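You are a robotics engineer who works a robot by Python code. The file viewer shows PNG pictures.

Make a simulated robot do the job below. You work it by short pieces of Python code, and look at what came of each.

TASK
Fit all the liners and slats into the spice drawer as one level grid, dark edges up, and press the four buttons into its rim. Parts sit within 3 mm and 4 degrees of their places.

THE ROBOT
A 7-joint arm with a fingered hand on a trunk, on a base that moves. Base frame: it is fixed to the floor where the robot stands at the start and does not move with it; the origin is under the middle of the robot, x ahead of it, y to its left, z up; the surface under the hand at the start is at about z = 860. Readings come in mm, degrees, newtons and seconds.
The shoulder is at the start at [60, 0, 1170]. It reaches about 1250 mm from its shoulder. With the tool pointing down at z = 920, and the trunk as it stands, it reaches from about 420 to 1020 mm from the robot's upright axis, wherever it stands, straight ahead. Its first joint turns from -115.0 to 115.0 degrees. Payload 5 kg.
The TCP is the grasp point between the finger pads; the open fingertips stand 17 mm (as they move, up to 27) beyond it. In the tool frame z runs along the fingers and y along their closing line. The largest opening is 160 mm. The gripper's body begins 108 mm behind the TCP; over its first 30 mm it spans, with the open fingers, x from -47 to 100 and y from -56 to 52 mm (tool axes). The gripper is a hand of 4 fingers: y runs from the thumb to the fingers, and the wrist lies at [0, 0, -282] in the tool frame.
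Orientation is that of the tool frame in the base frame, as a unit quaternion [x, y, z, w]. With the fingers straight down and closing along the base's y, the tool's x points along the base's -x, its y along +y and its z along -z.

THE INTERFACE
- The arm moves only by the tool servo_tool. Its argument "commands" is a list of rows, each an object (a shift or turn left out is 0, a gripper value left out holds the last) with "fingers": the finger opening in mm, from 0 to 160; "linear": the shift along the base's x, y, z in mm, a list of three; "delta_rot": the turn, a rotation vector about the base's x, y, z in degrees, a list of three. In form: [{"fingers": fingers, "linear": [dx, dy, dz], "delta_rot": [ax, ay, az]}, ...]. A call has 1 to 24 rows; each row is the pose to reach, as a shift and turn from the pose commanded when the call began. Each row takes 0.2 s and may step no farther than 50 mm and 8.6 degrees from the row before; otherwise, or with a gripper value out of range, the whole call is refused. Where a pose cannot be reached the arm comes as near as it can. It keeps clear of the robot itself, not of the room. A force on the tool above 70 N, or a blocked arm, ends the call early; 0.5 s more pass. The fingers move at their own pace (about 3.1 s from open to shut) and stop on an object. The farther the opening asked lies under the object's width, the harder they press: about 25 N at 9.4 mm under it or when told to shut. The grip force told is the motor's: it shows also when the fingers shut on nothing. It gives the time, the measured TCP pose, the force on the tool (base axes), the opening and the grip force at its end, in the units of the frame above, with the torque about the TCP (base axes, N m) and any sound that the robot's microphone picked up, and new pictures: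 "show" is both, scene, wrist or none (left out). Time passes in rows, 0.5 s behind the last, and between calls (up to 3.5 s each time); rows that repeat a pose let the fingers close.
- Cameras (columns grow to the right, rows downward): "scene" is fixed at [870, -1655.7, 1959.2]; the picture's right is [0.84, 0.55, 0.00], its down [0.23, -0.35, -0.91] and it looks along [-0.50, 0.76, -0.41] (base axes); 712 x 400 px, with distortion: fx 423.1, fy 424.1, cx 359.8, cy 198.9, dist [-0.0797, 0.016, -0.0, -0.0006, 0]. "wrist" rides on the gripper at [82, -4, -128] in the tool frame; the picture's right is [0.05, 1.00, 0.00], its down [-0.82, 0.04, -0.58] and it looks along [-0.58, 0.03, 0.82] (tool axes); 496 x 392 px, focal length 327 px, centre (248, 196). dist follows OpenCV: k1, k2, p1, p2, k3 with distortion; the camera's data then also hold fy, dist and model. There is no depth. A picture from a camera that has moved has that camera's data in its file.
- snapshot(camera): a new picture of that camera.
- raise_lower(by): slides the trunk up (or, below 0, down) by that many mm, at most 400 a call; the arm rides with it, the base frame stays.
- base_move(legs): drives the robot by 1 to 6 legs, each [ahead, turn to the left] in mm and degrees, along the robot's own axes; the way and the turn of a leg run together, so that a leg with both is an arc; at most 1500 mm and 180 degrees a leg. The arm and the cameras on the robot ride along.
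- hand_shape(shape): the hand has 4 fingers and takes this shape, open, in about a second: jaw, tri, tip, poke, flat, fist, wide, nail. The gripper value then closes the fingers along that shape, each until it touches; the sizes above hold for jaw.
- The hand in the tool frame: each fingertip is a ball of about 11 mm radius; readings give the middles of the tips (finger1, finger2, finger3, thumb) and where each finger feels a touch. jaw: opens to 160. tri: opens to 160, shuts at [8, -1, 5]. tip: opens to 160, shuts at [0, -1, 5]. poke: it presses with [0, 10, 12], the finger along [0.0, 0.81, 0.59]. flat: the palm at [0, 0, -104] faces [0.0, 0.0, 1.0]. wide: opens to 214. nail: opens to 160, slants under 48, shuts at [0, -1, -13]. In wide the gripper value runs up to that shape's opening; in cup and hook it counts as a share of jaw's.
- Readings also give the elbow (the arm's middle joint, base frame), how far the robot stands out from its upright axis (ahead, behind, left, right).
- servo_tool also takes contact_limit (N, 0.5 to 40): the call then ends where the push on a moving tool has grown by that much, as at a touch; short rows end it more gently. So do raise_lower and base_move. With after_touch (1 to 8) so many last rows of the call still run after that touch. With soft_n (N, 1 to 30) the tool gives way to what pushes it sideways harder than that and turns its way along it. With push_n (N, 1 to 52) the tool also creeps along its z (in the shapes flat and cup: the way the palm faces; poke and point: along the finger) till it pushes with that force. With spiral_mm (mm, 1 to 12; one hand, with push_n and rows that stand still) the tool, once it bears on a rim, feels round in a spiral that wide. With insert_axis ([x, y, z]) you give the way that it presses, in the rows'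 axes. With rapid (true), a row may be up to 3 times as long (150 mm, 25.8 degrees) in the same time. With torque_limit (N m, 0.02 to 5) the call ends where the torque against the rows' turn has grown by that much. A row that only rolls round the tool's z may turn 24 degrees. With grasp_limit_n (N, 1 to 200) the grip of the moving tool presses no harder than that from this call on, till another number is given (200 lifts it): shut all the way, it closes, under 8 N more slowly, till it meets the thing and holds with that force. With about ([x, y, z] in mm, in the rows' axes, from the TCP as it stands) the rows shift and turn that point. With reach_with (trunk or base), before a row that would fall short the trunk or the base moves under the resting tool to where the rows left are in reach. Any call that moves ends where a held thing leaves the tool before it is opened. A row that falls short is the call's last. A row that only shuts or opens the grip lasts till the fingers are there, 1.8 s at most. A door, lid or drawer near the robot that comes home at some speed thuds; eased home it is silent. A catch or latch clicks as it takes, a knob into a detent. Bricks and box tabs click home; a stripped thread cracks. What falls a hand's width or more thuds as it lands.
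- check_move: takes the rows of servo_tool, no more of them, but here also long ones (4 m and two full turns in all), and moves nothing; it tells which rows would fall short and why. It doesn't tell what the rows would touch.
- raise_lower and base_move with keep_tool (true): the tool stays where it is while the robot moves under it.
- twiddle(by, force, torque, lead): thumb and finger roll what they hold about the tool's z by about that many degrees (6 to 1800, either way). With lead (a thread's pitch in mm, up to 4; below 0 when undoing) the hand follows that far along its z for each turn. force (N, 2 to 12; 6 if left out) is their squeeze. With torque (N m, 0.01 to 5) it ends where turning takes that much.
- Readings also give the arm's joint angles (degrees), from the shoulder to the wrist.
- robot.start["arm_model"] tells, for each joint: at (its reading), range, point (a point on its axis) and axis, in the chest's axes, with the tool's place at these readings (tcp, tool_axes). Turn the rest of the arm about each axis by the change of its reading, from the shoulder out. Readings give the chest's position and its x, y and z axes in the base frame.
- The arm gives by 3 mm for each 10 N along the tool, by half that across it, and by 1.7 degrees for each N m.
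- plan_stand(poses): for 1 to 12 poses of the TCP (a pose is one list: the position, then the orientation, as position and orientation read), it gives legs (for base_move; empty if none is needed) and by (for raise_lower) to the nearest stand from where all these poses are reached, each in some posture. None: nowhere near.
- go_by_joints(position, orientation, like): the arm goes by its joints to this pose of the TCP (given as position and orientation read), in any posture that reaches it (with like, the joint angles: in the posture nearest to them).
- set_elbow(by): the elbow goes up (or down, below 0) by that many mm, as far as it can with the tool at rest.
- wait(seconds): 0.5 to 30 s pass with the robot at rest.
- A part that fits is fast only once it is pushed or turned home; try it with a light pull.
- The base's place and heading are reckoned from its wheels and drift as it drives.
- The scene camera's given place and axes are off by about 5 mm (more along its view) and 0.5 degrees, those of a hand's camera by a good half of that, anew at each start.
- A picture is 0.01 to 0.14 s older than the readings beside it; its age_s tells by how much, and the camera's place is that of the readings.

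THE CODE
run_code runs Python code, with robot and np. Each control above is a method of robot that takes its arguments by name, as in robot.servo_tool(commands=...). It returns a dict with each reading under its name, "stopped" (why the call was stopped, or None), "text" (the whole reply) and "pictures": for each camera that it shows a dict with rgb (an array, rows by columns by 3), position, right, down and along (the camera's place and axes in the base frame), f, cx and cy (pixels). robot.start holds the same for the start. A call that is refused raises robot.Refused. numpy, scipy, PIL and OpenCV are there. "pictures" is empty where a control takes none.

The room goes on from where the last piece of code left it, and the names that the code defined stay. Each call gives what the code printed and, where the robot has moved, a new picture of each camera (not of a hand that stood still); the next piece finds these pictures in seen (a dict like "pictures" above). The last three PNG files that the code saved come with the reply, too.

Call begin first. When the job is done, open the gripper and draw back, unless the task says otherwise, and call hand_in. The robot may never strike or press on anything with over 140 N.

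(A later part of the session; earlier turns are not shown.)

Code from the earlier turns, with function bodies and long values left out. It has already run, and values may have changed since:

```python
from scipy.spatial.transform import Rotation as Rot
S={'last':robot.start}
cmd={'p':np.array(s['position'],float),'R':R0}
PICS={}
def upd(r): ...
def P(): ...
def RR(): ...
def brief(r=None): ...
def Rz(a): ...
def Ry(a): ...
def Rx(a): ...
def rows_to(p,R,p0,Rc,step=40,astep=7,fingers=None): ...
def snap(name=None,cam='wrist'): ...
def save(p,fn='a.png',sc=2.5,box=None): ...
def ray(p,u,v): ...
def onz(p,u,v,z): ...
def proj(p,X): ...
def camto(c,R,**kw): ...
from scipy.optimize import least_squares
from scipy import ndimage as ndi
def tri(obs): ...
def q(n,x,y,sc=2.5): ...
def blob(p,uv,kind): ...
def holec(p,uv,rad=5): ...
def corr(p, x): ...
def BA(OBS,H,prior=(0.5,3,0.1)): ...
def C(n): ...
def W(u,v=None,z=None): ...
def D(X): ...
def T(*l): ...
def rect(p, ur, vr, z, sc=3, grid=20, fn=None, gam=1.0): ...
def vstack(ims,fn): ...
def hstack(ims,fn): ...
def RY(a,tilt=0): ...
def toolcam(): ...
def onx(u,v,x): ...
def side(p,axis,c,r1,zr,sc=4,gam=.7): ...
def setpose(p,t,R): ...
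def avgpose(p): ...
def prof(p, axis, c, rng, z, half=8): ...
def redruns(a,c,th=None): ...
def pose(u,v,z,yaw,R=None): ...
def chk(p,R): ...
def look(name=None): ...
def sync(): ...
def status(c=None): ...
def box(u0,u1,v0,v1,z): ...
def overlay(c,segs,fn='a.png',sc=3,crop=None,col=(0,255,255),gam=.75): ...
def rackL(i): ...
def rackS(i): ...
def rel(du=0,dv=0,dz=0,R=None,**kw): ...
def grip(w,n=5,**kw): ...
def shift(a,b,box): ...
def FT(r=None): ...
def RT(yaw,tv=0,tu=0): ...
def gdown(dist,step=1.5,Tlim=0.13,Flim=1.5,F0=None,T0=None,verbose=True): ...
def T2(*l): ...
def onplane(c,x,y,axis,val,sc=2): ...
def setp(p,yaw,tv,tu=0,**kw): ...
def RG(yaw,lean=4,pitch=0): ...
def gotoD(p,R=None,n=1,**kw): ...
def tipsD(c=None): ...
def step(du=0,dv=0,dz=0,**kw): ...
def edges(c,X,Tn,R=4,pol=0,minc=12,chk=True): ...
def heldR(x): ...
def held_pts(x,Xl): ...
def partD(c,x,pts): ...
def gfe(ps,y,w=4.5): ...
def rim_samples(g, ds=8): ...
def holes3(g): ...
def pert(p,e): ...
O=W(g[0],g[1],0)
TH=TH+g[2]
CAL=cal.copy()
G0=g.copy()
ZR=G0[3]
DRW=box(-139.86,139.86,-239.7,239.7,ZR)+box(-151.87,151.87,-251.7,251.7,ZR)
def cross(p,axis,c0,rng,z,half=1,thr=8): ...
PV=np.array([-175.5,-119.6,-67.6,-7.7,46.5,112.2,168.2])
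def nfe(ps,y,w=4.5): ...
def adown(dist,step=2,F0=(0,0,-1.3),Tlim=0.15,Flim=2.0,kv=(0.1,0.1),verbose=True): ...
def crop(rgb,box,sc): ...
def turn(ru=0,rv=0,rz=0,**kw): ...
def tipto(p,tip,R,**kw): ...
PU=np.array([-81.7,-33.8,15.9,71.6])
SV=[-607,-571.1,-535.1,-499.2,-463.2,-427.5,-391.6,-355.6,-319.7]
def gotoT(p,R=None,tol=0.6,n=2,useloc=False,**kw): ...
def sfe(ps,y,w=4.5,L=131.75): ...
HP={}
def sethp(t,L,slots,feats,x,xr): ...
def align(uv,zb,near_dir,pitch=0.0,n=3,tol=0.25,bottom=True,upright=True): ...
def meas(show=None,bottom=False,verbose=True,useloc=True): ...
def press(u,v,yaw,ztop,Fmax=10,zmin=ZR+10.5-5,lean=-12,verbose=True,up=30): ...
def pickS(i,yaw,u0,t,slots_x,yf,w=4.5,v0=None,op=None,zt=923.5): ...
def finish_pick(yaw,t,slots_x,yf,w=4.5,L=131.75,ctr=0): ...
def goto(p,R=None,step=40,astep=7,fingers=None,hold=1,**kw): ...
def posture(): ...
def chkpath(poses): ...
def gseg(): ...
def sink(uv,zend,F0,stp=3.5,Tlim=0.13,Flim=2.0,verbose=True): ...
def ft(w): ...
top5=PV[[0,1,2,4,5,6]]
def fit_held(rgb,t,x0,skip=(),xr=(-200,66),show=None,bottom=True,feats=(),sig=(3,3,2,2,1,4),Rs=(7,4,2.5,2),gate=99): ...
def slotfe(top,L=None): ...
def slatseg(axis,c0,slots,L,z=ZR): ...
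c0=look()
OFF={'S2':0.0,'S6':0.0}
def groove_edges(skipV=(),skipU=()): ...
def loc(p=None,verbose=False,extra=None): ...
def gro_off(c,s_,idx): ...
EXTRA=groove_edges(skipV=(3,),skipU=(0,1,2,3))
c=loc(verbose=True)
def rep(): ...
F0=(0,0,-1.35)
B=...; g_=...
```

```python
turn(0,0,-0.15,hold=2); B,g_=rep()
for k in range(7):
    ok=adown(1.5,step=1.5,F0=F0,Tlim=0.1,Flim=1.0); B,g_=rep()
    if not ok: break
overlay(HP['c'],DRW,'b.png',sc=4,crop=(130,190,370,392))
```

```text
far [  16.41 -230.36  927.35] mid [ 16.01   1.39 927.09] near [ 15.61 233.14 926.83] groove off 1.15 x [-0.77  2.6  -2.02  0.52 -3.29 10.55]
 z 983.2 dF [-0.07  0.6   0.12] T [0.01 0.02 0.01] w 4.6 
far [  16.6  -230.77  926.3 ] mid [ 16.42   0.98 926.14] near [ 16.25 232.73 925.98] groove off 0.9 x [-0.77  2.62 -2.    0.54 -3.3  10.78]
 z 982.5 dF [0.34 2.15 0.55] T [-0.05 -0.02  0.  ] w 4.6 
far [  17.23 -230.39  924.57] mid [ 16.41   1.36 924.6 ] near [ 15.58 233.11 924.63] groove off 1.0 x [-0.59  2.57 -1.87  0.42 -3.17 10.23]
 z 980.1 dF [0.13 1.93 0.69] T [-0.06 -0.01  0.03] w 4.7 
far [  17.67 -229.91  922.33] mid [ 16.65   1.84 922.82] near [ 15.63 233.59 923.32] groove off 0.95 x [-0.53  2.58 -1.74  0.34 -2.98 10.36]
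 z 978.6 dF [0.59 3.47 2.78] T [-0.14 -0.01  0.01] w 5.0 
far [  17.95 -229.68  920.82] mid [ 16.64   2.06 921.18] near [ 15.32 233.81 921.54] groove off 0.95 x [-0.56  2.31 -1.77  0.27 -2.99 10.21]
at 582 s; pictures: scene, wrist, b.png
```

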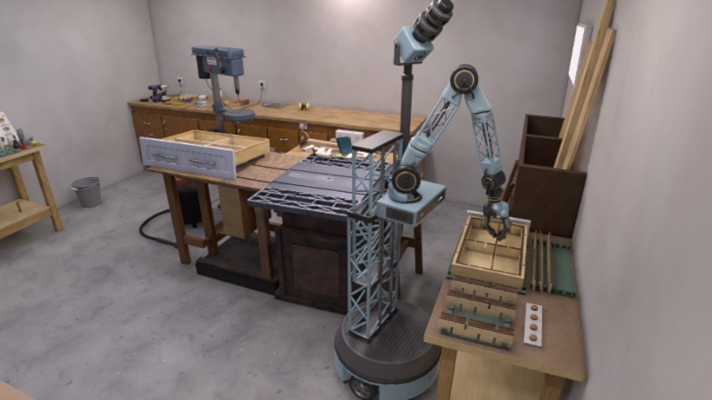

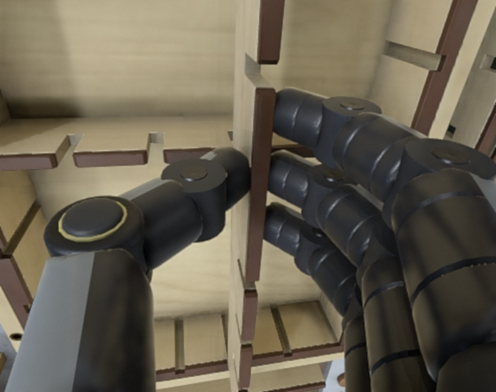

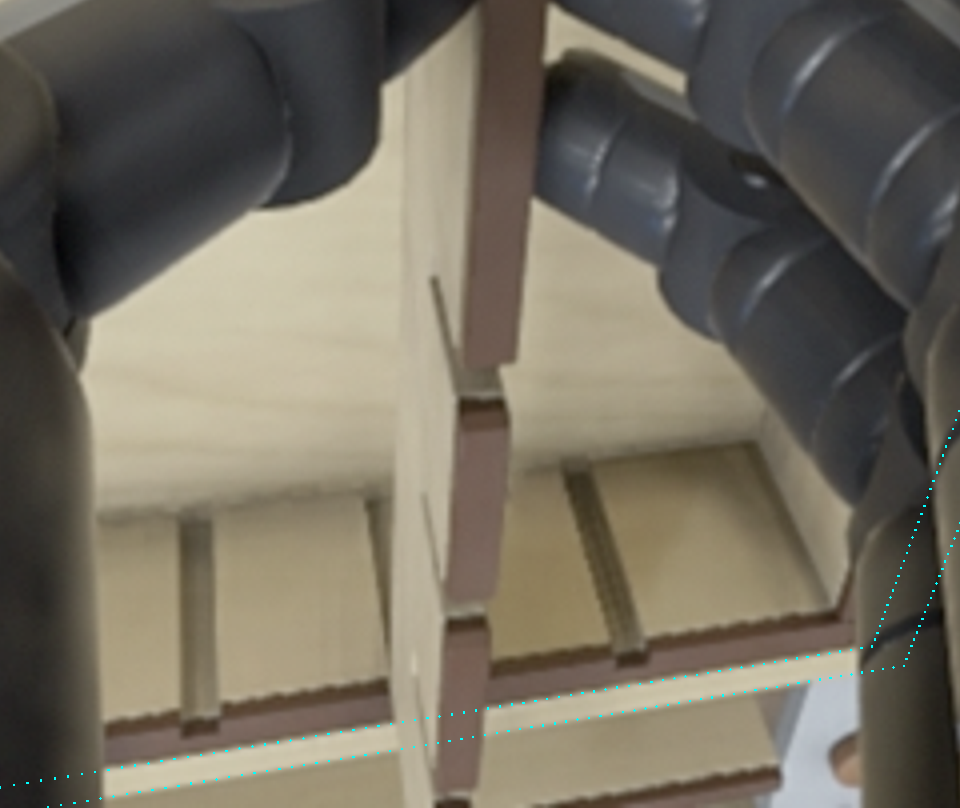

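```python
step(0,0,2.5); B,g_=rep()
def fix_ends(tf,tn,dl=0,dz=0):
    # long slat along v (far=-v): lateral targets tf,tn
    B=HP['B']; ef=tf-B[0][0]; en=tn-B[2][0]
    R=Rz(np.degrees((ef-en)/(2*HP['L'])))*cmd['R']
    return rel((ef+en)/2,dl,dz,R=R,hold=2)
fix_ends(PU[2]+g_-0.2,PU[2]-0.1); B,g_=rep()
for k in range(6):
    ok=adown(1.5,step=1.5,F0=F0,Tlim=0.1,Flim=1.0); B,g_=rep()
    if not ok: break
```

```text
-> [ 14.29   2.74 981.1 ] F [-0.01  0.15 -1.48] T [-0.01  0.    0.  ] w 5.3 
far [  17.75 -230.23  924.08] mid [ 17.     1.52 923.62] near [ 16.25 233.26 923.17] groove off 1.05 x [-0.8   2.11 -1.97  0.35 -3.31  9.95]
far [  16.93 -230.23  924.38] mid [ 16.57   1.52 924.02] near [ 16.21 233.27 923.65] groove off 1.1 x [-0.81  2.05 -1.94  0.44 -3.3   9.66]
 z 981.5 dF [0.15 1.81 0.11] T [ 0.01 -0.    0.  ] w 5.3 
far [  16.4  -230.43  923.5 ] mid [ 16.41   1.32 922.97] near [ 16.41 233.07 922.44] groove off 0.5 x [-0.81  1.96 -1.96  0.42 -3.32  9.26]
 z 978.5 dF [ 0.35 -0.61  0.13] T [ 0.01  0.03 -0.01] w 5.3 
far [  17.14 -230.51  921.31] mid [ 16.66   1.24 921.42] near [ 16.17 232.99 921.53] groove off 1.1 x [-0.84  1.97 -1.97  0.42 -3.29  9.41]
 z 977.8 dF [ 0.39 -4.04  0.55] T [ 0.03 -0.02 -0.02] w 5.3 
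far [  17.53 -230.49  919.43] mid [ 16.98   1.26 920.12] near [ 16.42 233.   920.8 ] groove off 1.3 x [-0.97  1.97 -1.94  0.33 -3.13  9.09]
 z 975.0 dF [ 0.49 -0.77  0.4 ] T [ 0.05  0.02 -0.04] w 5.3 
far [  17.38 -230.84  916.54] mid [ 16.71   0.9  918.08] near [ 16.03 232.65 919.62] groove off 0.9 x [-0.9   1.9  -1.89  0.34 -2.96  8.63]
 z 974.1 dF [-0.13 -2.37  1.  ] T [ 0.03  0.01 -0.03] w 5.3 
far [  17.95 -230.47  914.4 ] mid [ 17.24   1.26 916.72] near [ 16.54 233.   919.04] groove off 1.1 x [-1.    1.92 -1.83  0.3  -2.79  8.75]
 z 974.2 dF [-0.08 -1.79  0.27] T [ 0.08  0.   -0.02] w 5.3 
far [  18.08 -230.5   912.91] mid [ 17.36   1.23 915.53] near [ 16.64 232.97 918.15] groove off 1.1 x [-1.04  1.95 -1.87  0.28 -2.73  9.01]
at 588 s; pictures: scene, wrist
```

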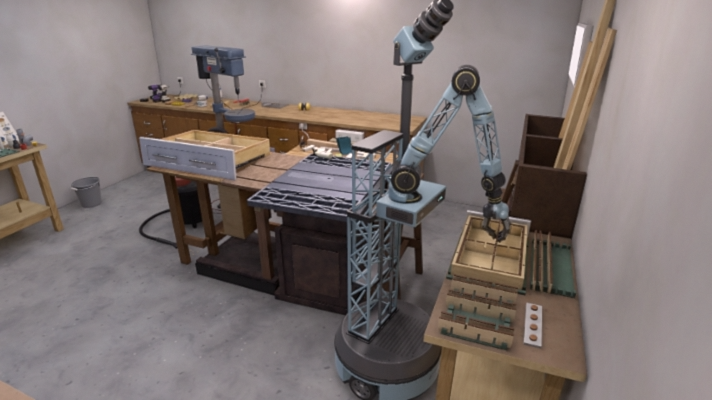

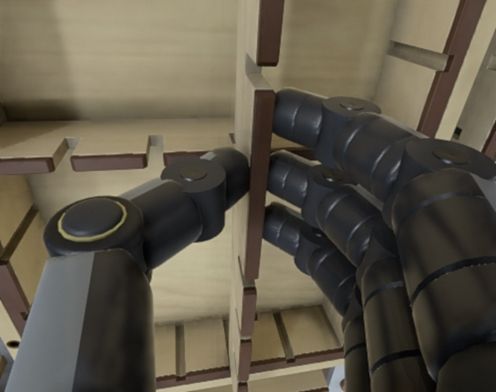

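```python
def meas(show=None,bottom=False,verbose=True,useloc=True,track=True):
    c=loc() if useloc else look()
    x,info=fit_held(c['rgb'],HP['t'],HP['x0'],skip=HP['slots'],xr=HP['xr'],feats=HP['feats'],bottom=bottom,show=show,sig=(.3,1,.3,1,0.5,0.7),Rs=(4,2.5,1.5),gate=3)
    HP['x']=x; L=HP['L']; HP['c']=c; HP['info']=info
    if track: HP['x0']=np.array([HP['x0'][0],x[1],HP['x0'][2],x[3],x[4],x[5]])
    B=partD(c,x,[(-L,0,60),(0,0,60),(L,0,60),(0,0,0)]); HP['B']=B
    if verbose: print('x',x,info,'\n far',B[0],'mid',B[1],'near',B[2],'top',B[3])
    return B
HP['x0']=HP['x'].copy()
r=rel(-0.3,-1,0,R=Rot.from_rotvec(Rz(TH).apply([-0.4,1.0,0]),degrees=True)*cmd['R'],hold=2); print(FT()); B=meas(bottom=True)
ok=sink((16.8,0),896,F0,stp=2.5); B=meas(); print(tipsD(HP['c']))
```

```text
(array([-0.02,  0.06, -1.32]), array([ 0.01, -0.04,  0.01]))
x [-0.9   1.82 -1.93  0.25 -3.23  8.1 ] [(51, 52), (74, 74), (55, 56), -0.2, -0.3, -1.5, -0.1, None, 0.2, 0.0, -0.2] 
 far [  17.48 -232.31  916.4 ] mid [ 17.13  -0.56 915.6 ] near [ 16.79 231.19 914.81] top [ 15.18  -0.36 975.57]
 was [ 17.13  -0.59 915.57] dz ends 1.8 dF [ 0.66  0.04 -0.27] T [-0.01 -0.05 -0.02]
 was [ 16.28  -0.06 913.26] dz ends 0.9 dF [ 0.47 -2.14  0.51] T [ 0.03 -0.01 -0.05]
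 was [ 16.21  -0.09 909.74] dz ends -0.4 dF [ 0.48 -2.51  1.02] T [ 0.08  0.01 -0.05]
 was [ 16.51   0.3  907.08] dz ends -4.5 dF [ 0.27 -2.1   0.54] T [ 0.1  -0.01 -0.03]
 was [ 16.78   0.61 905.11] dz ends -8.9 dF [ 0.26 -0.38 -0.05] T [ 0.   -0.04  0.  ]
 was [ 16.39  -0.36 901.72] dz ends -2.9 dF [-0.26 -0.53  0.19] T [-0.02  0.02 -0.04]
 was [ 17.15  -0.54 899.1 ] dz ends -0.3 dF [-0.25  0.45  0.05] T [-0.03 -0.03 -0.06]
 was [ 16.76  -1.26 896.91] dz ends 0.8 dF [-0.14 -0.24  0.47] T [ 0.01  0.02 -0.04]
x [-0.91  1.82 -1.94  0.17 -3.06  8.1 ] [(49, 49), (74, 74), (0, 0), None, -0.3, -1.8, 0.0, None, 0.4, -0.0, -0.3] 
 far [  17.19 -233.13  896.08] mid [ 16.95  -1.38 895.73] near [ 16.72 230.37 895.37] top [ 14.97  -1.29 955.7 ]
[[ 26.41  30.13 951.81]
 [ 27.    -0.2  949.59]
 [ 26.03 -29.82 949.28]
 [  1.61  -0.15 947.87]]
at 595 s; pictures: scene, wrist
```

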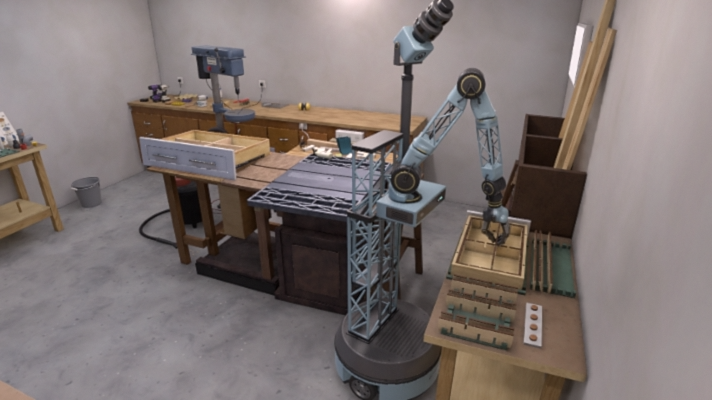

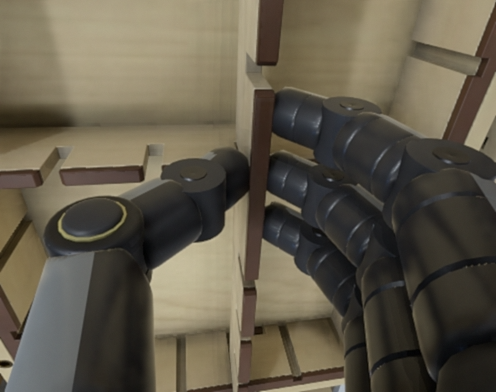

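```python
adown(3,step=1.5,F0=F0,Flim=1.5)
r=grip(18,4); step(0,0,30); 
def topview(name=None,u=0,v=0,z=1150,fn='a.png',sc=2.8):
    r=goto(W(u,v,z),RY(0,33),fingers=160,hold=2)
    while S['last']['grip_width']<155: grip(160,4)
    c=loc(); 
    if name: PICS[name]=c
    rect(c,(-160,160),(-260,270),ZR,sc=sc,fn=fn); return c
def endz(c,u,s_):
    # height of a long slat's end from its apparent place
    return cross(c,'v',u,(s_*215,s_*250) if s_>0 else (-250,-215),ZR,half=2)
r=goto(W(16,-100,1010),RG(-90,0),fingers=100,hold=4); c=loc(); overlay(c,DRW,'a.png',sc=2)
```

```text
z 952.5 dF [1.02 0.87 4.59] T [-0.05  0.09 -0.02] w 5.3 
-> [ 12.9    0.87 984.9 ] F [-0.09 -0.11  0.72] T [ 0.01 -0.    0.02] w 19.0
at 600 s; pictures: scene, wrist, a.png
```

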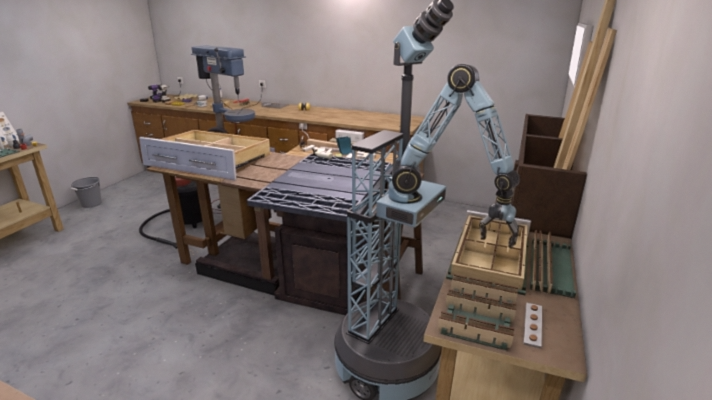

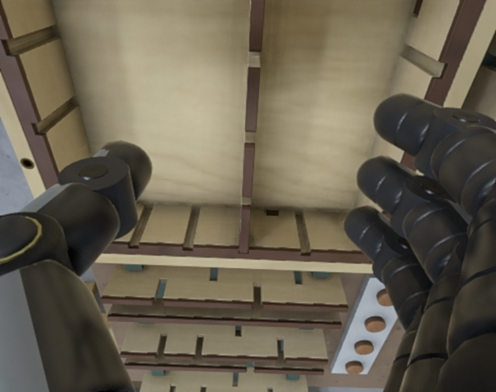

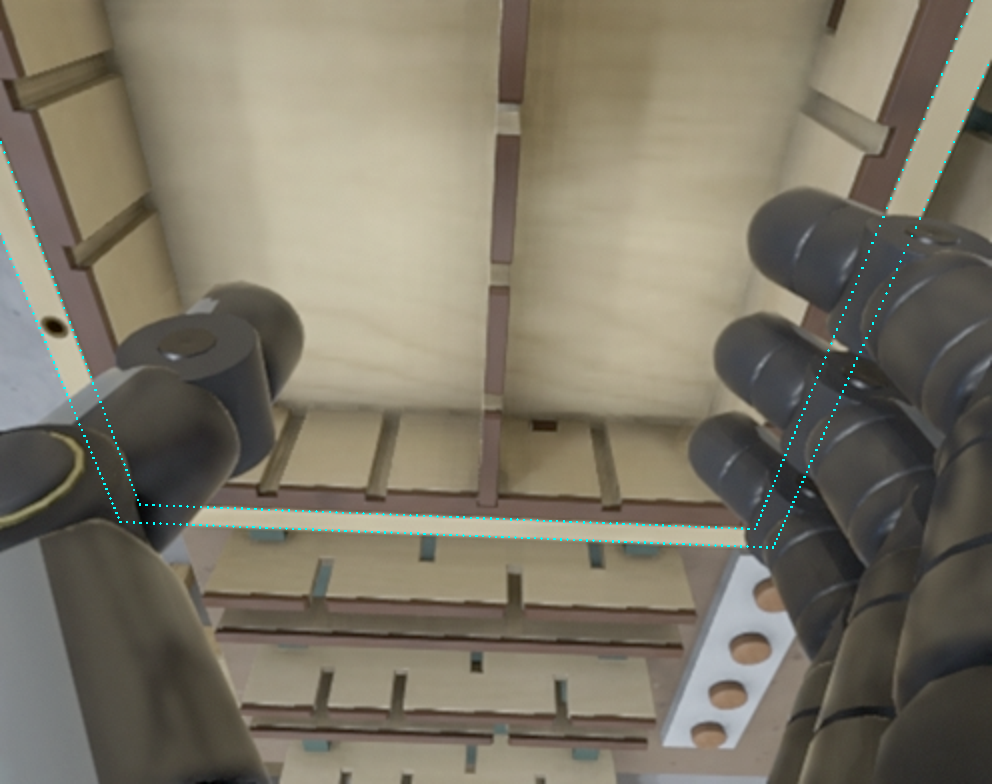

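```python
r=goto(W(-10,130,1060),RG(0,0),fingers=160,hold=4); posture(); EXTRA=groove_edges(); c=loc(verbose=True)
rect(c,(-100,160),(-30,265),ZR,sc=3.5,fn='a.png')
for v in(20,80,140,200): print(v,cross(c,'u',v,(0,35),ZR,half=3,thr=15))
```

```text
[-36.1, 14.9, 0.8, 132.0, -1.2, 33.0, -63.4] [196.8, 102.7, 1704.8] [300.0, -170.0] chest 1234.7
loc [ 0.83 -1.02 -0.43] [-0.02 -0.02 -0.  ] 239 1
20 [10.7 19.4]
80 [10.6 19.3]
140 [10.3 19.4]
200 [ 8.3 10.2 19.2]
at 604 s; pictures: scene, wrist, a.png
```

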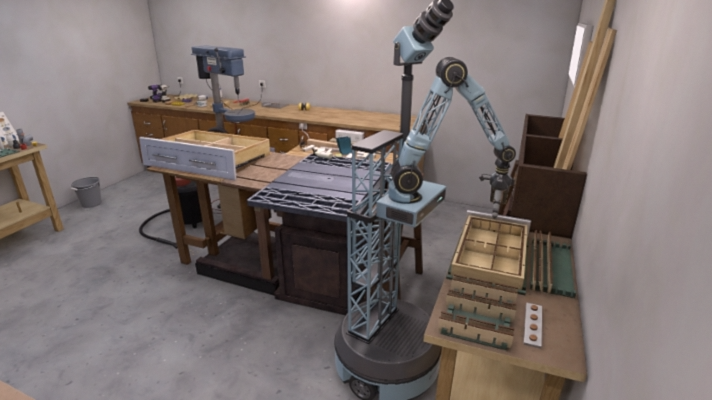

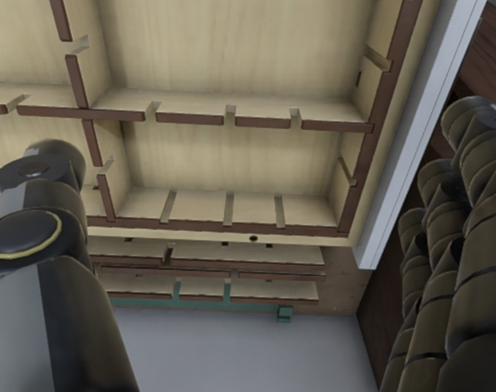

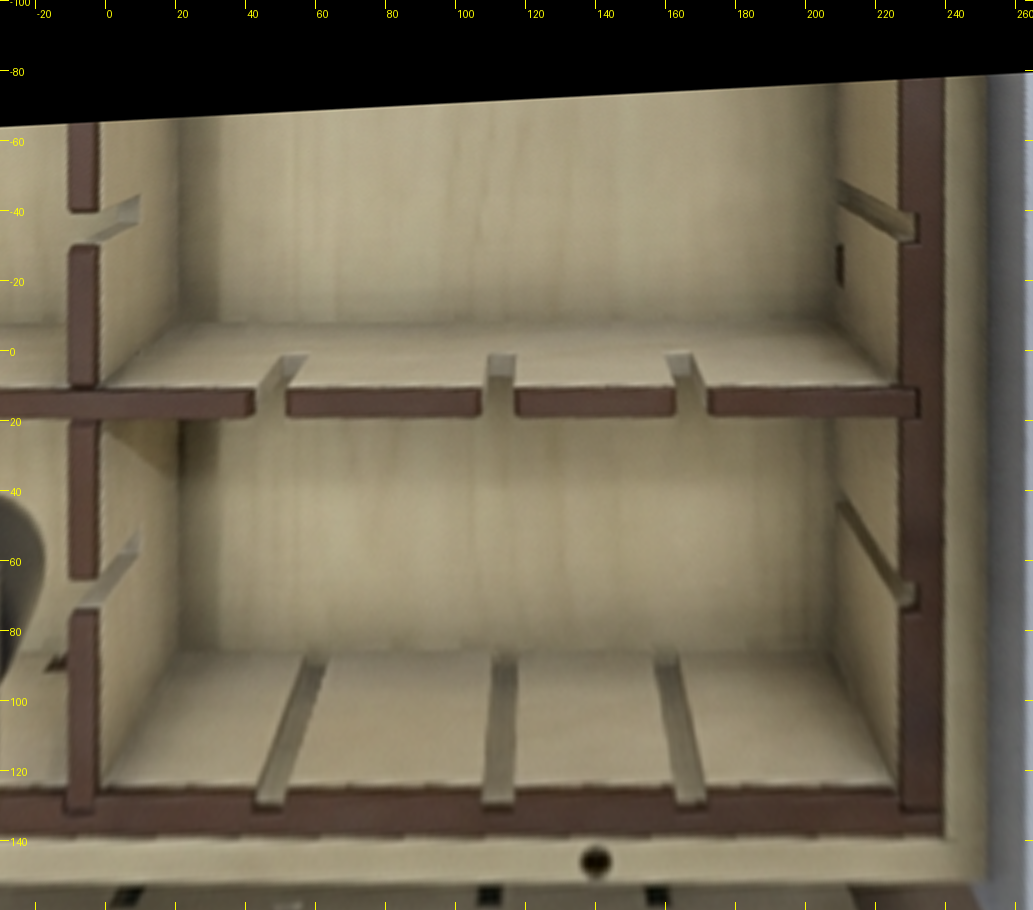

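```python
def finish_pick(yaw,t,slots_x,yf=0,w=4.5,L=131.75,ctr=0,lift=(10,25)):
    r=grip(0,4); c=status(); print(r.get('touch'))
    xt=D(c['t_']); xdir=Rz(-TH).apply(c['R_'].apply([1,0,0])); k=0 if L<200 else 1
    x0=[(ctr-xt[k])*np.sign(xdir[k]),1.0,xt[2]-926,0,0,4.3]
    fe=slotfe(slots_x['top'],L)
    sk=list(slots_x['top'])+list(slots_x.get('bot',[])); xr=(-min(L-6,200),66)
    x,info=fit_held(c['rgb'],t,x0,skip=sk,xr=xr,feats=fe,sig=(1.5,3,0.7,2,0.12,3),Rs=(6,3,2),gate=6); print('rack',x,info); print(partD(c,x,[(-L,0,0),(0,0,0),(L,0,0),(0,0,60)]))
    step(0,0,lift[0],step=3); step(0,0,lift[1],step=5); c=look()
    x,info=fit_held(c['rgb'],t,x,skip=sk,xr=xr,feats=fe,sig=(.3,2,.4,2,0.8,3),Rs=(6,3,2),gate=6,show='a.png'); print('lifted',x,info)
    HP.clear(); HP.update(t=t,L=L,slots=sk,feats=fe,x=x.copy(),x0=x.copy(),xr=xr)
r=goto(W(0,-300,1060),RG(0,4),fingers=13)
pickS(1,0,3,8,{'top':-PU[[0,1,3]],'bot':[-PU[2]]},0,op=13,v0=-571.3,zt=924)
r=rel(0,0,50,step=10); r=goto(W(3.5,PV[0],1003),RG(0.3,5),step=25,hold=2); posture()
EXTRA=groove_edges(skipV=(0,3),skipU=(2,))
B=meas(bottom=True); B=align((-0.7,PV[0]),936.5,(-1,0),bottom=True,n=2,tol=.3); meas(show='a.png',bottom=True); c=loc(verbose=True)
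overlay(c,DRW+gseg()+slatseg('v',PU[2],top5,231.75),'b.png',sc=3,crop=(100,60,400,340))
```

```text
D [   2.39 -571.77  951.66] cmdD [   3.  -571.3  952. ] yaw,rx,ry [ 0.17  3.43 -0.04] F [-1.18  0.74  0.6 ] T [-0.04  0.03 -0.04] w 14.0 g 0.0 stop None {}
[32.4, 42.6, -9.5, 101.0, 13.4, 40.3, -151.6] [368.8, -202.2, 1572.4]
-> [   3.13 -573.6   932.6 ] F [ 0.2   0.38 -0.46] T [ 0.03 -0.01  0.01] w 13.9 
-> [   3.23 -572.6   927.3 ] F [0.26 0.6  0.11] T [ 0.05  0.01 -0.01] w 13.5 
-> [   3.6  -571.75  925.6 ] F [-0.14  2.14  2.54] T [-0.07 -0.01  0.03] w 13.2 
D [   3.13 -572.29  924.89] cmdD [   3.  -571.3  924. ] yaw,rx,ry [ 0.13  3.53 -0.1 ] F [-0.37  0.18  0.1 ] T [0.02 0.02 0.06] w 4.6 g 24.9 stop None {'mean force': [-0.05, 0.34, 0.81], 'touch': [[30.1, 3.7, 4.9], [0.2, 4.1, 5.0], [-29.7, 4.3, 6.5], [0.5, -3.6, 5.0]]}
[[30.1, 3.7, 4.9], [0.2, 4.1, 5.0], [-29.7, 4.3, 6.5], [0.5, -3.6, 5.0]]
rack [ 2.07  1.27 -0.99  0.3   0.02  4.75] [(41, 48), (66, 66), (26, 28), 0.0, -0.3, -1.3, -0.3, -1.1]
[[ 132.81 -571.48  926.16]
 [   1.06 -571.08  925.95]
 [-130.69 -570.69  925.75]
 [   1.15 -572.36  865.97]]
-> [   1.52 -572.46  934.  ] F [ 0.07  0.34 -0.43] T [ 0.01 -0.03 -0.01] w 4.6 
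-> [   2.07 -571.75  958.  ] F [-0.25 -0.22 -0.9 ] T [ 0.01 -0.04 -0.01] w 4.4 
lifted [ 2.09  1.24 -0.93  0.66 -0.23  4.8 ] [(51, 51), (66, 66), (50, 50), -0.2, -0.2, -1.2, -0.2, -0.4]
[0.3, 21.1, -6.7, 134.7, 15.7, 26.6, -122.6] [277.3, -8.2, 1684.9] [350.0, -130.0] chest 1234.0
x [ 2.11  1.24 -0.84  0.73 -0.45  4.89] [(46, 52), (66, 66), (43, 46), -1.4, -0.4, -0.9, -0.0, -0.7] 
 far [ 132.37 -176.63  944.45] mid [   0.62 -176.24  943.14] near [-131.12 -175.85  941.83] top [   0.03 -176.16 1003.14]
 err far [ 1.44 -1.18  8.27] near [ 1.46 -0.31  4.91] roll 4.91 lean [-0.8  0.1]
 err far [-0.2   0.52  1.23] near [-0.19  1.58 -0.63] roll 4.91 lean [-0.4  0.3]
 err far [ 0.36  0.17 -0.94] near [0.37 1.39 1.03] roll 4.92 lean [0.4 0. ]
x [ 2.09  1.25 -0.82  0.72 -0.45  4.91] [(47, 52), (66, 66), (43, 44), -1.6, -0.4, -0.9, -0.2, -0.6] 
 far [ 131.29 -175.3   935.26] mid [  -0.46 -174.72  936.56] near [-132.2  -174.14  937.87] top [   0.14 -174.71  996.56]
loc [ 0.73 -0.34  0.51] [-0.   -0.01  0.01] 98 1
at 626 s; pictures: scene, wrist, a.png, b.png
```

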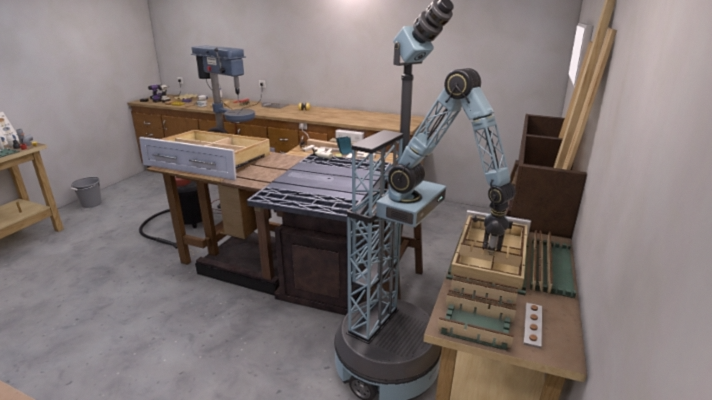

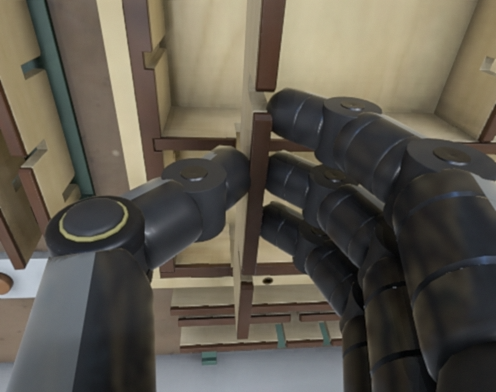

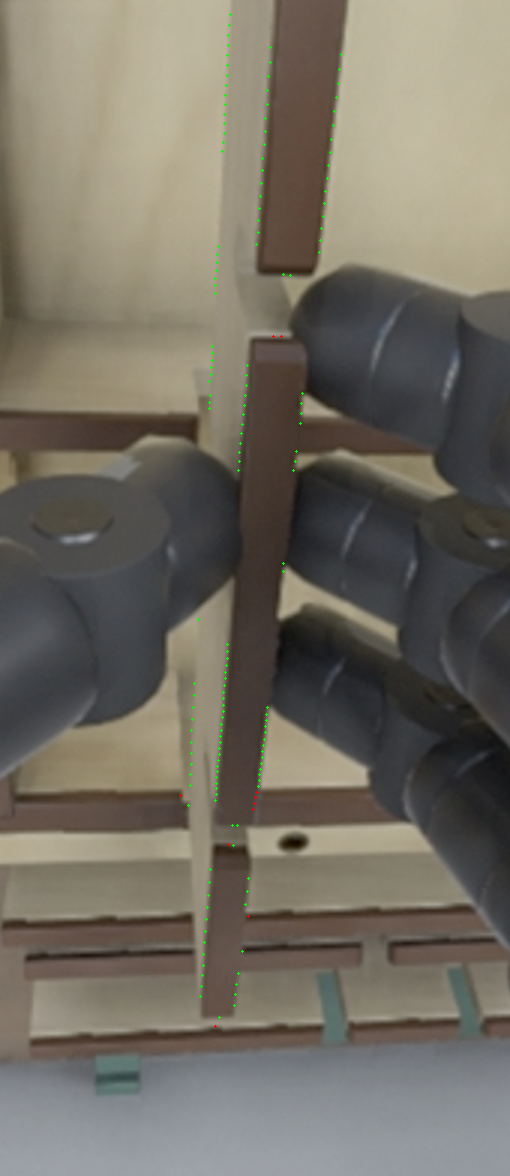

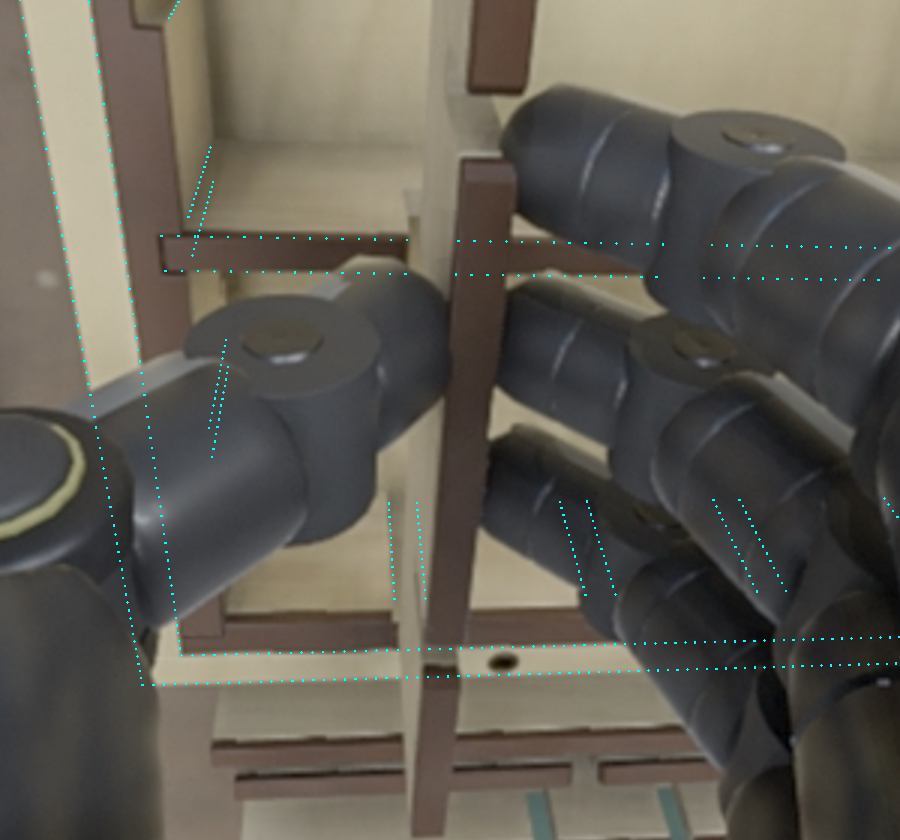

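```python
def enter(uv,near_dir,F0,off=(0,0),depth=14,pitch=0.3,verbose=True,maxit=30,tol=0.4):
    """uv: target centre; off: extra lateral (far,near) along lat=z x near_dir"""
    nd=np.array([near_dir[0],near_dir[1],0.]); lat=np.cross([0,0,1.],nd); L=HP['L']; F0=np.array(F0,float); tg=np.array([uv[0],uv[1],0.])
    dF=np.zeros(3); wait=0
    for it in range(maxit):
        B=meas(bottom=True,verbose=False); ef=(tg-B[0])@lat+off[0]; en=(tg-B[2])@lat+off[1]; el=(tg-B[1])@nd; zl=min(B[0][2],B[2][2]); zh=max(B[0][2],B[2][2])
        if zh<ZR-depth: return True
        good=max(abs(ef),abs(en))<(tol if zl<ZR+3 and zh>ZR-5 else 0.8)
        dz=0 if (not good and wait<3 and zl<ZR+3) else (1.4 if zl<ZR+3 else min(4,zl-ZR-1.5))
        wait=wait+1 if dz==0 else 0
        k=0.6; dl=k*(ef+en)/2 if abs(ef+en)/2>0.2 else 0; dy=k*np.degrees((en-ef)/(2*L)) if abs(en-ef)>0.4 else 0
        dn=np.clip(0.5*el,-1,1) if abs(el)>0.7 else 0
        if abs(dF@nd)>1.3: dn=np.clip(0.2*(dF@nd),-1,1)
        pe=pitch-np.degrees((B[2][2]-B[0][2])/(2*L)); dp=0.5*pe if abs(pe)>0.45 and zl>ZR+1 else 0
        rv=np.array([0,0,dy])-lat*dp
        sh=lat*dl+nd*dn
        r=rel(sh[0],sh[1],-dz,R=Rot.from_rotvec(Rz(TH).apply(rv),degrees=True)*cmd['R'],hold=2); F,Tq=FT(r); dF=F-F0; Tp=Tq@lat
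        hit=dF[2]>1.1+0.25*abs(dF@nd) or abs(Tp)>0.085+0.03*abs(dF@nd) or np.linalg.norm(dF[:2])>5
        if verbose or hit: print(' ef %.1f en %.1f el %.1f zf %.1f zn %.1f dz %.1f'%(ef,en,el,B[0][2],B[2][2],dz),'dF',dF,'Tp %.2f'%Tp)
        if hit: return False
    return False
F0=(0,0,-0.75)
ok=enter((-0.5,PV[0]),(-1,0),F0); B=meas(bottom=True)
```

```text
ef 0.2 en 1.4 el 0.0 zf 935.2 zn 937.9 dz 0.0 dF [ 0.41 -0.09  0.15] Tp -0.01
 ef 0.4 en -1.4 el -0.6 zf 935.6 zn 938.6 dz 1.7 dF [-0.32 -0.09 -0.9 ] Tp -0.01
 ef -0.6 en -0.2 el -0.5 zf 934.0 zn 937.2 dz 0.0 dF [-0.4  -0.02 -0.29] Tp 0.01
 ef -0.6 en -0.3 el -0.5 zf 934.0 zn 937.3 dz 0.0 dF [-0.16  0.02 -0.  ] Tp -0.03
 ef -0.3 en 0.1 el 0.5 zf 933.7 zn 937.1 dz 1.4 dF [-0.03 -0.08 -0.02] Tp 0.03
 ef 0.7 en 0.9 el 0.7 zf 931.8 zn 935.3 dz 0.0 dF [0.05 0.09 0.26] Tp -0.01
 ef 0.7 en 0.9 el 0.8 zf 931.9 zn 935.4 dz 0.0 dF [ 0.54 -0.06  0.35] Tp 0.03
 ef 0.2 en 0.5 el 0.7 zf 931.4 zn 934.9 dz 0.0 dF [-0.12 -0.34  0.04] Tp 0.01
 ef 0.2 en 0.4 el -0.4 zf 932.3 zn 935.6 dz 1.4 dF [ 0.27 -0.14 -0.09] Tp 0.02
 ef -0.1 en 0.1 el -0.1 zf 929.4 zn 932.8 dz 1.4 dF [ 0.31  0.22 -0.16] Tp 0.02
 ef -0.8 en -0.9 el 0.2 zf 928.1 zn 931.6 dz 0.0 dF [ 0.03 -0.2   0.17] Tp -0.03
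 ef 0.1 en 0.4 el -0.8 zf 929.2 zn 932.5 dz 1.4 dF [-0.34  0.07 -0.32] Tp 0.02
 ef 0.1 en 0.2 el -0.1 zf 926.3 zn 929.5 dz 1.4 dF [-0.16 -0.24 -0.36] Tp 0.00
 ef 0.1 en 0.4 el -0.1 zf 924.6 zn 928.0 dz 0.0 dF [ 0.34 -0.38 -0.61] Tp -0.03
 ef -0.1 en 0.3 el -0.9 zf 925.9 zn 929.3 dz 1.4 dF [0.03 0.45 0.16] Tp -0.01
 ef -0.7 en -0.2 el 0.9 zf 924.9 zn 928.3 dz 0.0 dF [0.24 0.16 0.49] Tp -0.01
 ef -0.6 en -0.1 el 0.9 zf 924.8 zn 928.2 dz 0.0 dF [ 0.1  -0.49 -0.3 ] Tp -0.02
 ef 0.1 en -1.6 el 0.2 zf 924.3 zn 927.5 dz 0.0 dF [-0.41  0.29 -0.36] Tp -0.06
 ef -0.6 en -0.3 el 0.8 zf 924.2 zn 927.9 dz 1.4 dF [-0.07 -0.81  0.28] Tp 0.01
 ef 0.2 en 0.4 el 0.2 zf 923.0 zn 926.8 dz 1.4 dF [ 0.06 -0.42  0.13] Tp -0.03
 ef 0.2 en 0.1 el 0.5 zf 921.3 zn 924.9 dz 1.4 dF [-0.53 -0.23  0.25] Tp 0.01
 ef 0.4 en 0.1 el 0.5 zf 920.0 zn 923.9 dz 1.4 dF [ 0.22 -0.09 -0.44] Tp -0.01
 ef -0.4 en -0.6 el 0.4 zf 918.4 zn 921.9 dz 1.4 dF [-0.18 -0.15 -0.18] Tp 0.00
 ef 0.2 en 0.1 el 0.3 zf 918.4 zn 921.1 dz 1.4 dF [ 0.11 -0.24 -0.  ] Tp -0.04
 ef 0.2 en 0.1 el 0.3 zf 915.9 zn 919.1 dz 1.4 dF [-0.2  -0.13  0.22] Tp 0.02
 ef -0.1 en -0.1 el -0.0 zf 914.2 zn 918.5 dz 1.4 dF [ 1.85 -0.87  0.83] Tp -0.03
x [ 1.99  1.15 -0.9   0.5   0.12  5.41] [(52, 53), (62, 66), (44, 46), -0.1, -0.5, -1.0, -0.4, -0.6] 
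 far [ 130.66 -175.51  912.78] mid [  -1.06 -175.59  915.4 ] near [-132.79 -175.66  918.02] top [   0.13 -174.99  975.39]
at 645 s; pictures: scene, wrist
```

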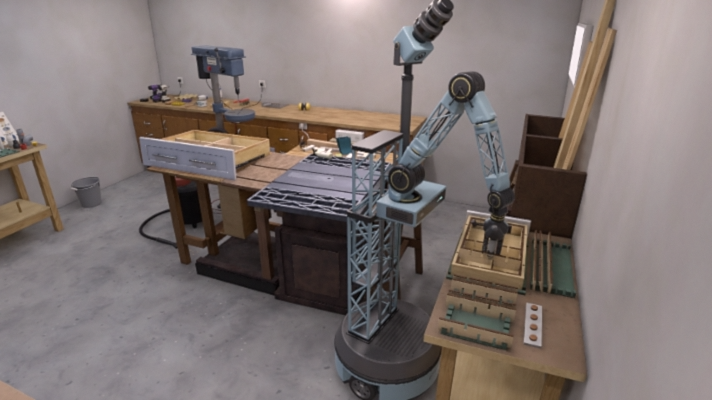

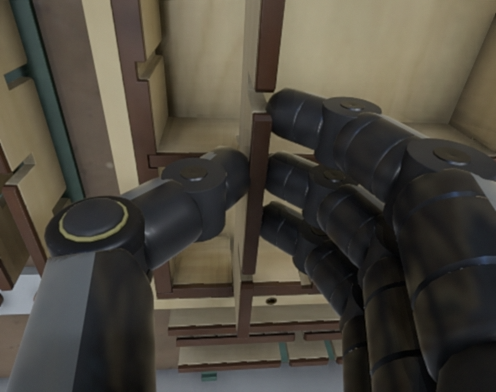

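```python
import inspect
F0=(0,0,-0.75)
ok=sink((-0.5,PV[0]),896,F0); print(ok); B=meas(); print(tipsD(HP['c']))
```

```text
was [  -1.06 -175.58  915.41] dz ends -5.2 dF [4.3  0.19 1.68] T [-0.01  0.07 -0.05]
 was [  -1.67 -175.77  913.28] dz ends -6.2 dF [ 0.43 -0.05  0.45] T [-0.05 -0.02 -0.01]
 was [  -1.21 -175.88  912.72] dz ends -5.0 dF [ 0.98 -0.2  -0.23] T [-0.02 -0.02  0.04]
 was [  -0.31 -176.54  908.08] dz ends -4.2 dF [ 0.25 -0.61 -0.12] T [-0.04 -0.01  0.05]
 was [  -0.46 -176.48  903.43] dz ends -4.5 dF [ 1.39 -2.02  0.38] T [-0.03  0.05  0.  ]
 was [  -0.79 -175.89  900.36] dz ends -4.6 dF [ 0.58 -0.63  0.47] T [-0.05 -0.03  0.06]
 was [   0.01 -175.88  897.49] dz ends -3.3 dF [ 0.78 -0.41  0.35] T [-0.05 -0.01 -0.01]
True
x [ 2.13  0.52 -0.8   0.59 -0.33  5.41] [(54, 55), (59, 66), (0, 0), -0.1, -0.3, -1.0, -0.1, -1.0] 
 far [ 131.42 -176.22  894.7 ] mid [  -0.32 -176.22  896.13] near [-132.06 -176.23  897.56] top [   0.33 -175.67  956.13]
[[ -27.73 -164.45  951.96]
 [   2.55 -164.21  950.04]
 [  32.65 -163.86  950.25]
 [   2.5  -189.49  949.79]]
at 650 s; pictures: scene, wrist
```

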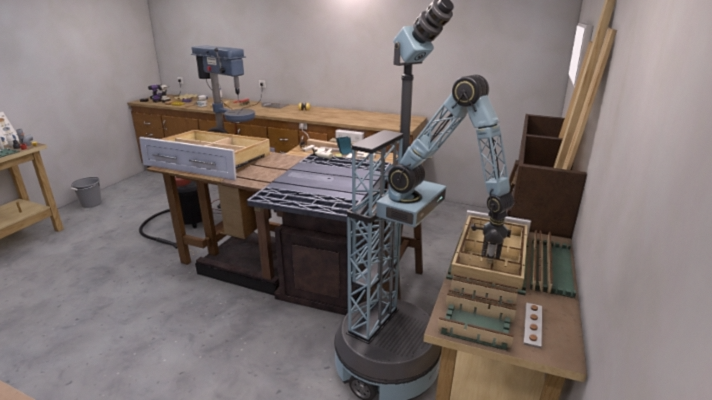

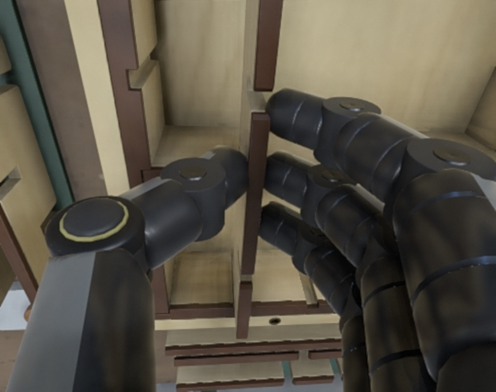

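```python
step(0,0,-3.5,step=2); r=grip(18,4); print(FT(r)); step(0,0,40,step=15)
r=goto(W(-20,PV[0]+10,1040),RG(0,5),fingers=60,hold=3); c=loc()
```

```text
-> [   1.69 -175.64  952.  ] F [-0.04 -0.39 -0.39] T [-0.01  0.    0.03] w 3.8 
(array([-0.2 , -0.23, -0.27]), array([-0.02, -0.01, -0.01]))
-> [   2.22 -177.58  990.8 ] F [-0.57  0.37  0.31] T [0.   0.01 0.02] w 18.9 
at 655 s; pictures: scene, wrist
```

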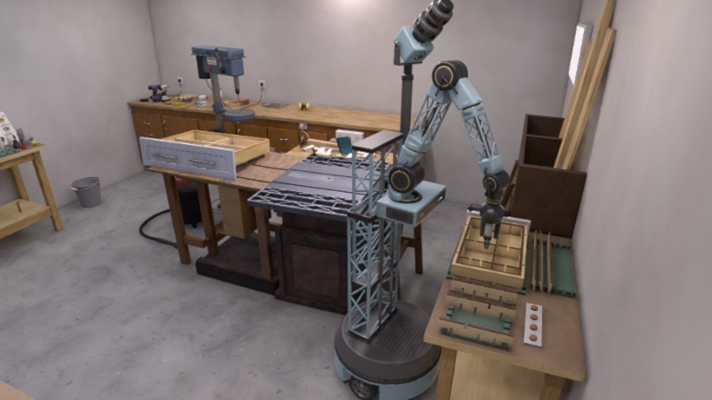

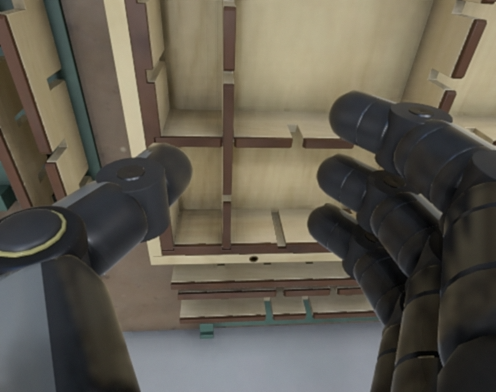

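```python
segs=DRW+slatseg('u',PV[0],[PU[0],PU[1],PU[3]],131.75)
overlay(c,segs,fn='a.png',crop=(120,0,380,300),sc=4)
for u in (-60,-10,45,100,120):
    print(u,cross(c,'v',u,(PV[0]-12,PV[0]+12),ZR))
print(SV, OFF); print(S['last']['joint angles'])
```

```text
-60 [-184.6 -180.2 -171.9 -167.9]
-10 [-179.7 -171.9]
45 [-181.2 -179.5 -172.1 -167.1]
100 [-180.6 -179.1 -172. ]
120 [-184.1 -180.3 -171.6]
[-607, -571.1, -535.1, -499.2, -463.2, -427.5, -391.6, -355.6, -319.7] {'S2': 0.0, 'S6': 0.0}
[-2.1, 15.0, -8.5, 137.2, 13.1, 29.8, -119.0]
at 655 s; pictures: a.png
```

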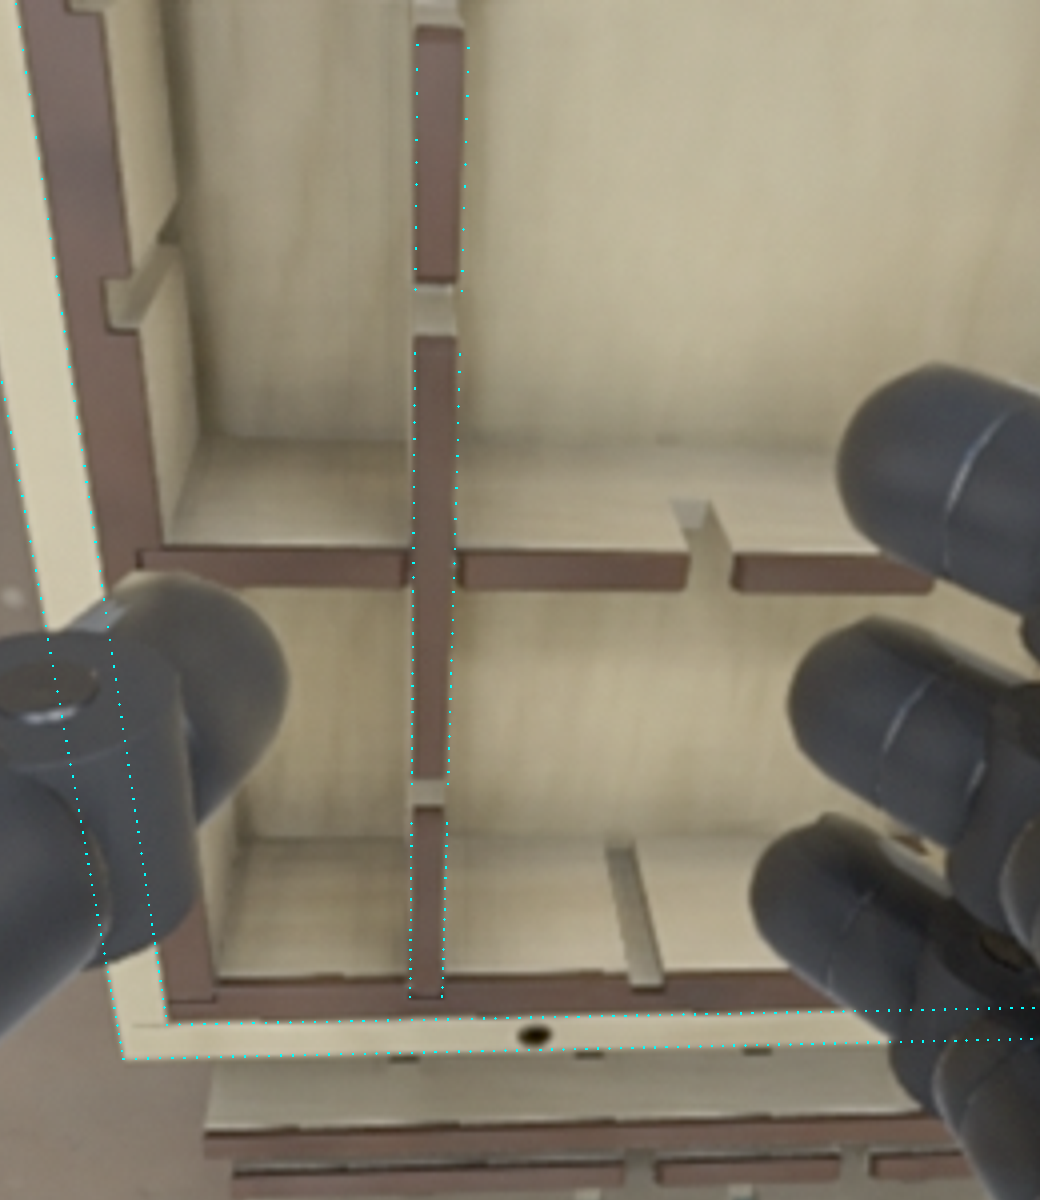

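```python
r=goto(W(-10,-430,1045),RG(0,5),fingers=100,hold=3)
while S['last']['grip_width']<95: grip(100,4)
c=look(); print(S['last']['joint angles'])
for u in (-60,-10,45,100):
    print(u,cross(c,'v',u,(-480,-405),926))
rect(c,(-140,150),(-520,-300),926,sc=3.5,fn='a.png',gam=.75)
```

```text
[20.4, 25.8, -13.5, 117.2, 14.0, 41.8, -145.0]
-60 [-464.6 -463.1 -455.9 -439.3 -435.8 -426.8]
-10 [-464.6 -463.1 -455.5 -435.8 -428.3 -426.8]
45 [-464.6 -463.  -455.4 -435.9 -428.7 -426.8]
100 [-464.9 -463.  -455.2 -436.2 -428.8 -427.1]
at 657 s; pictures: scene, wrist, a.png
```

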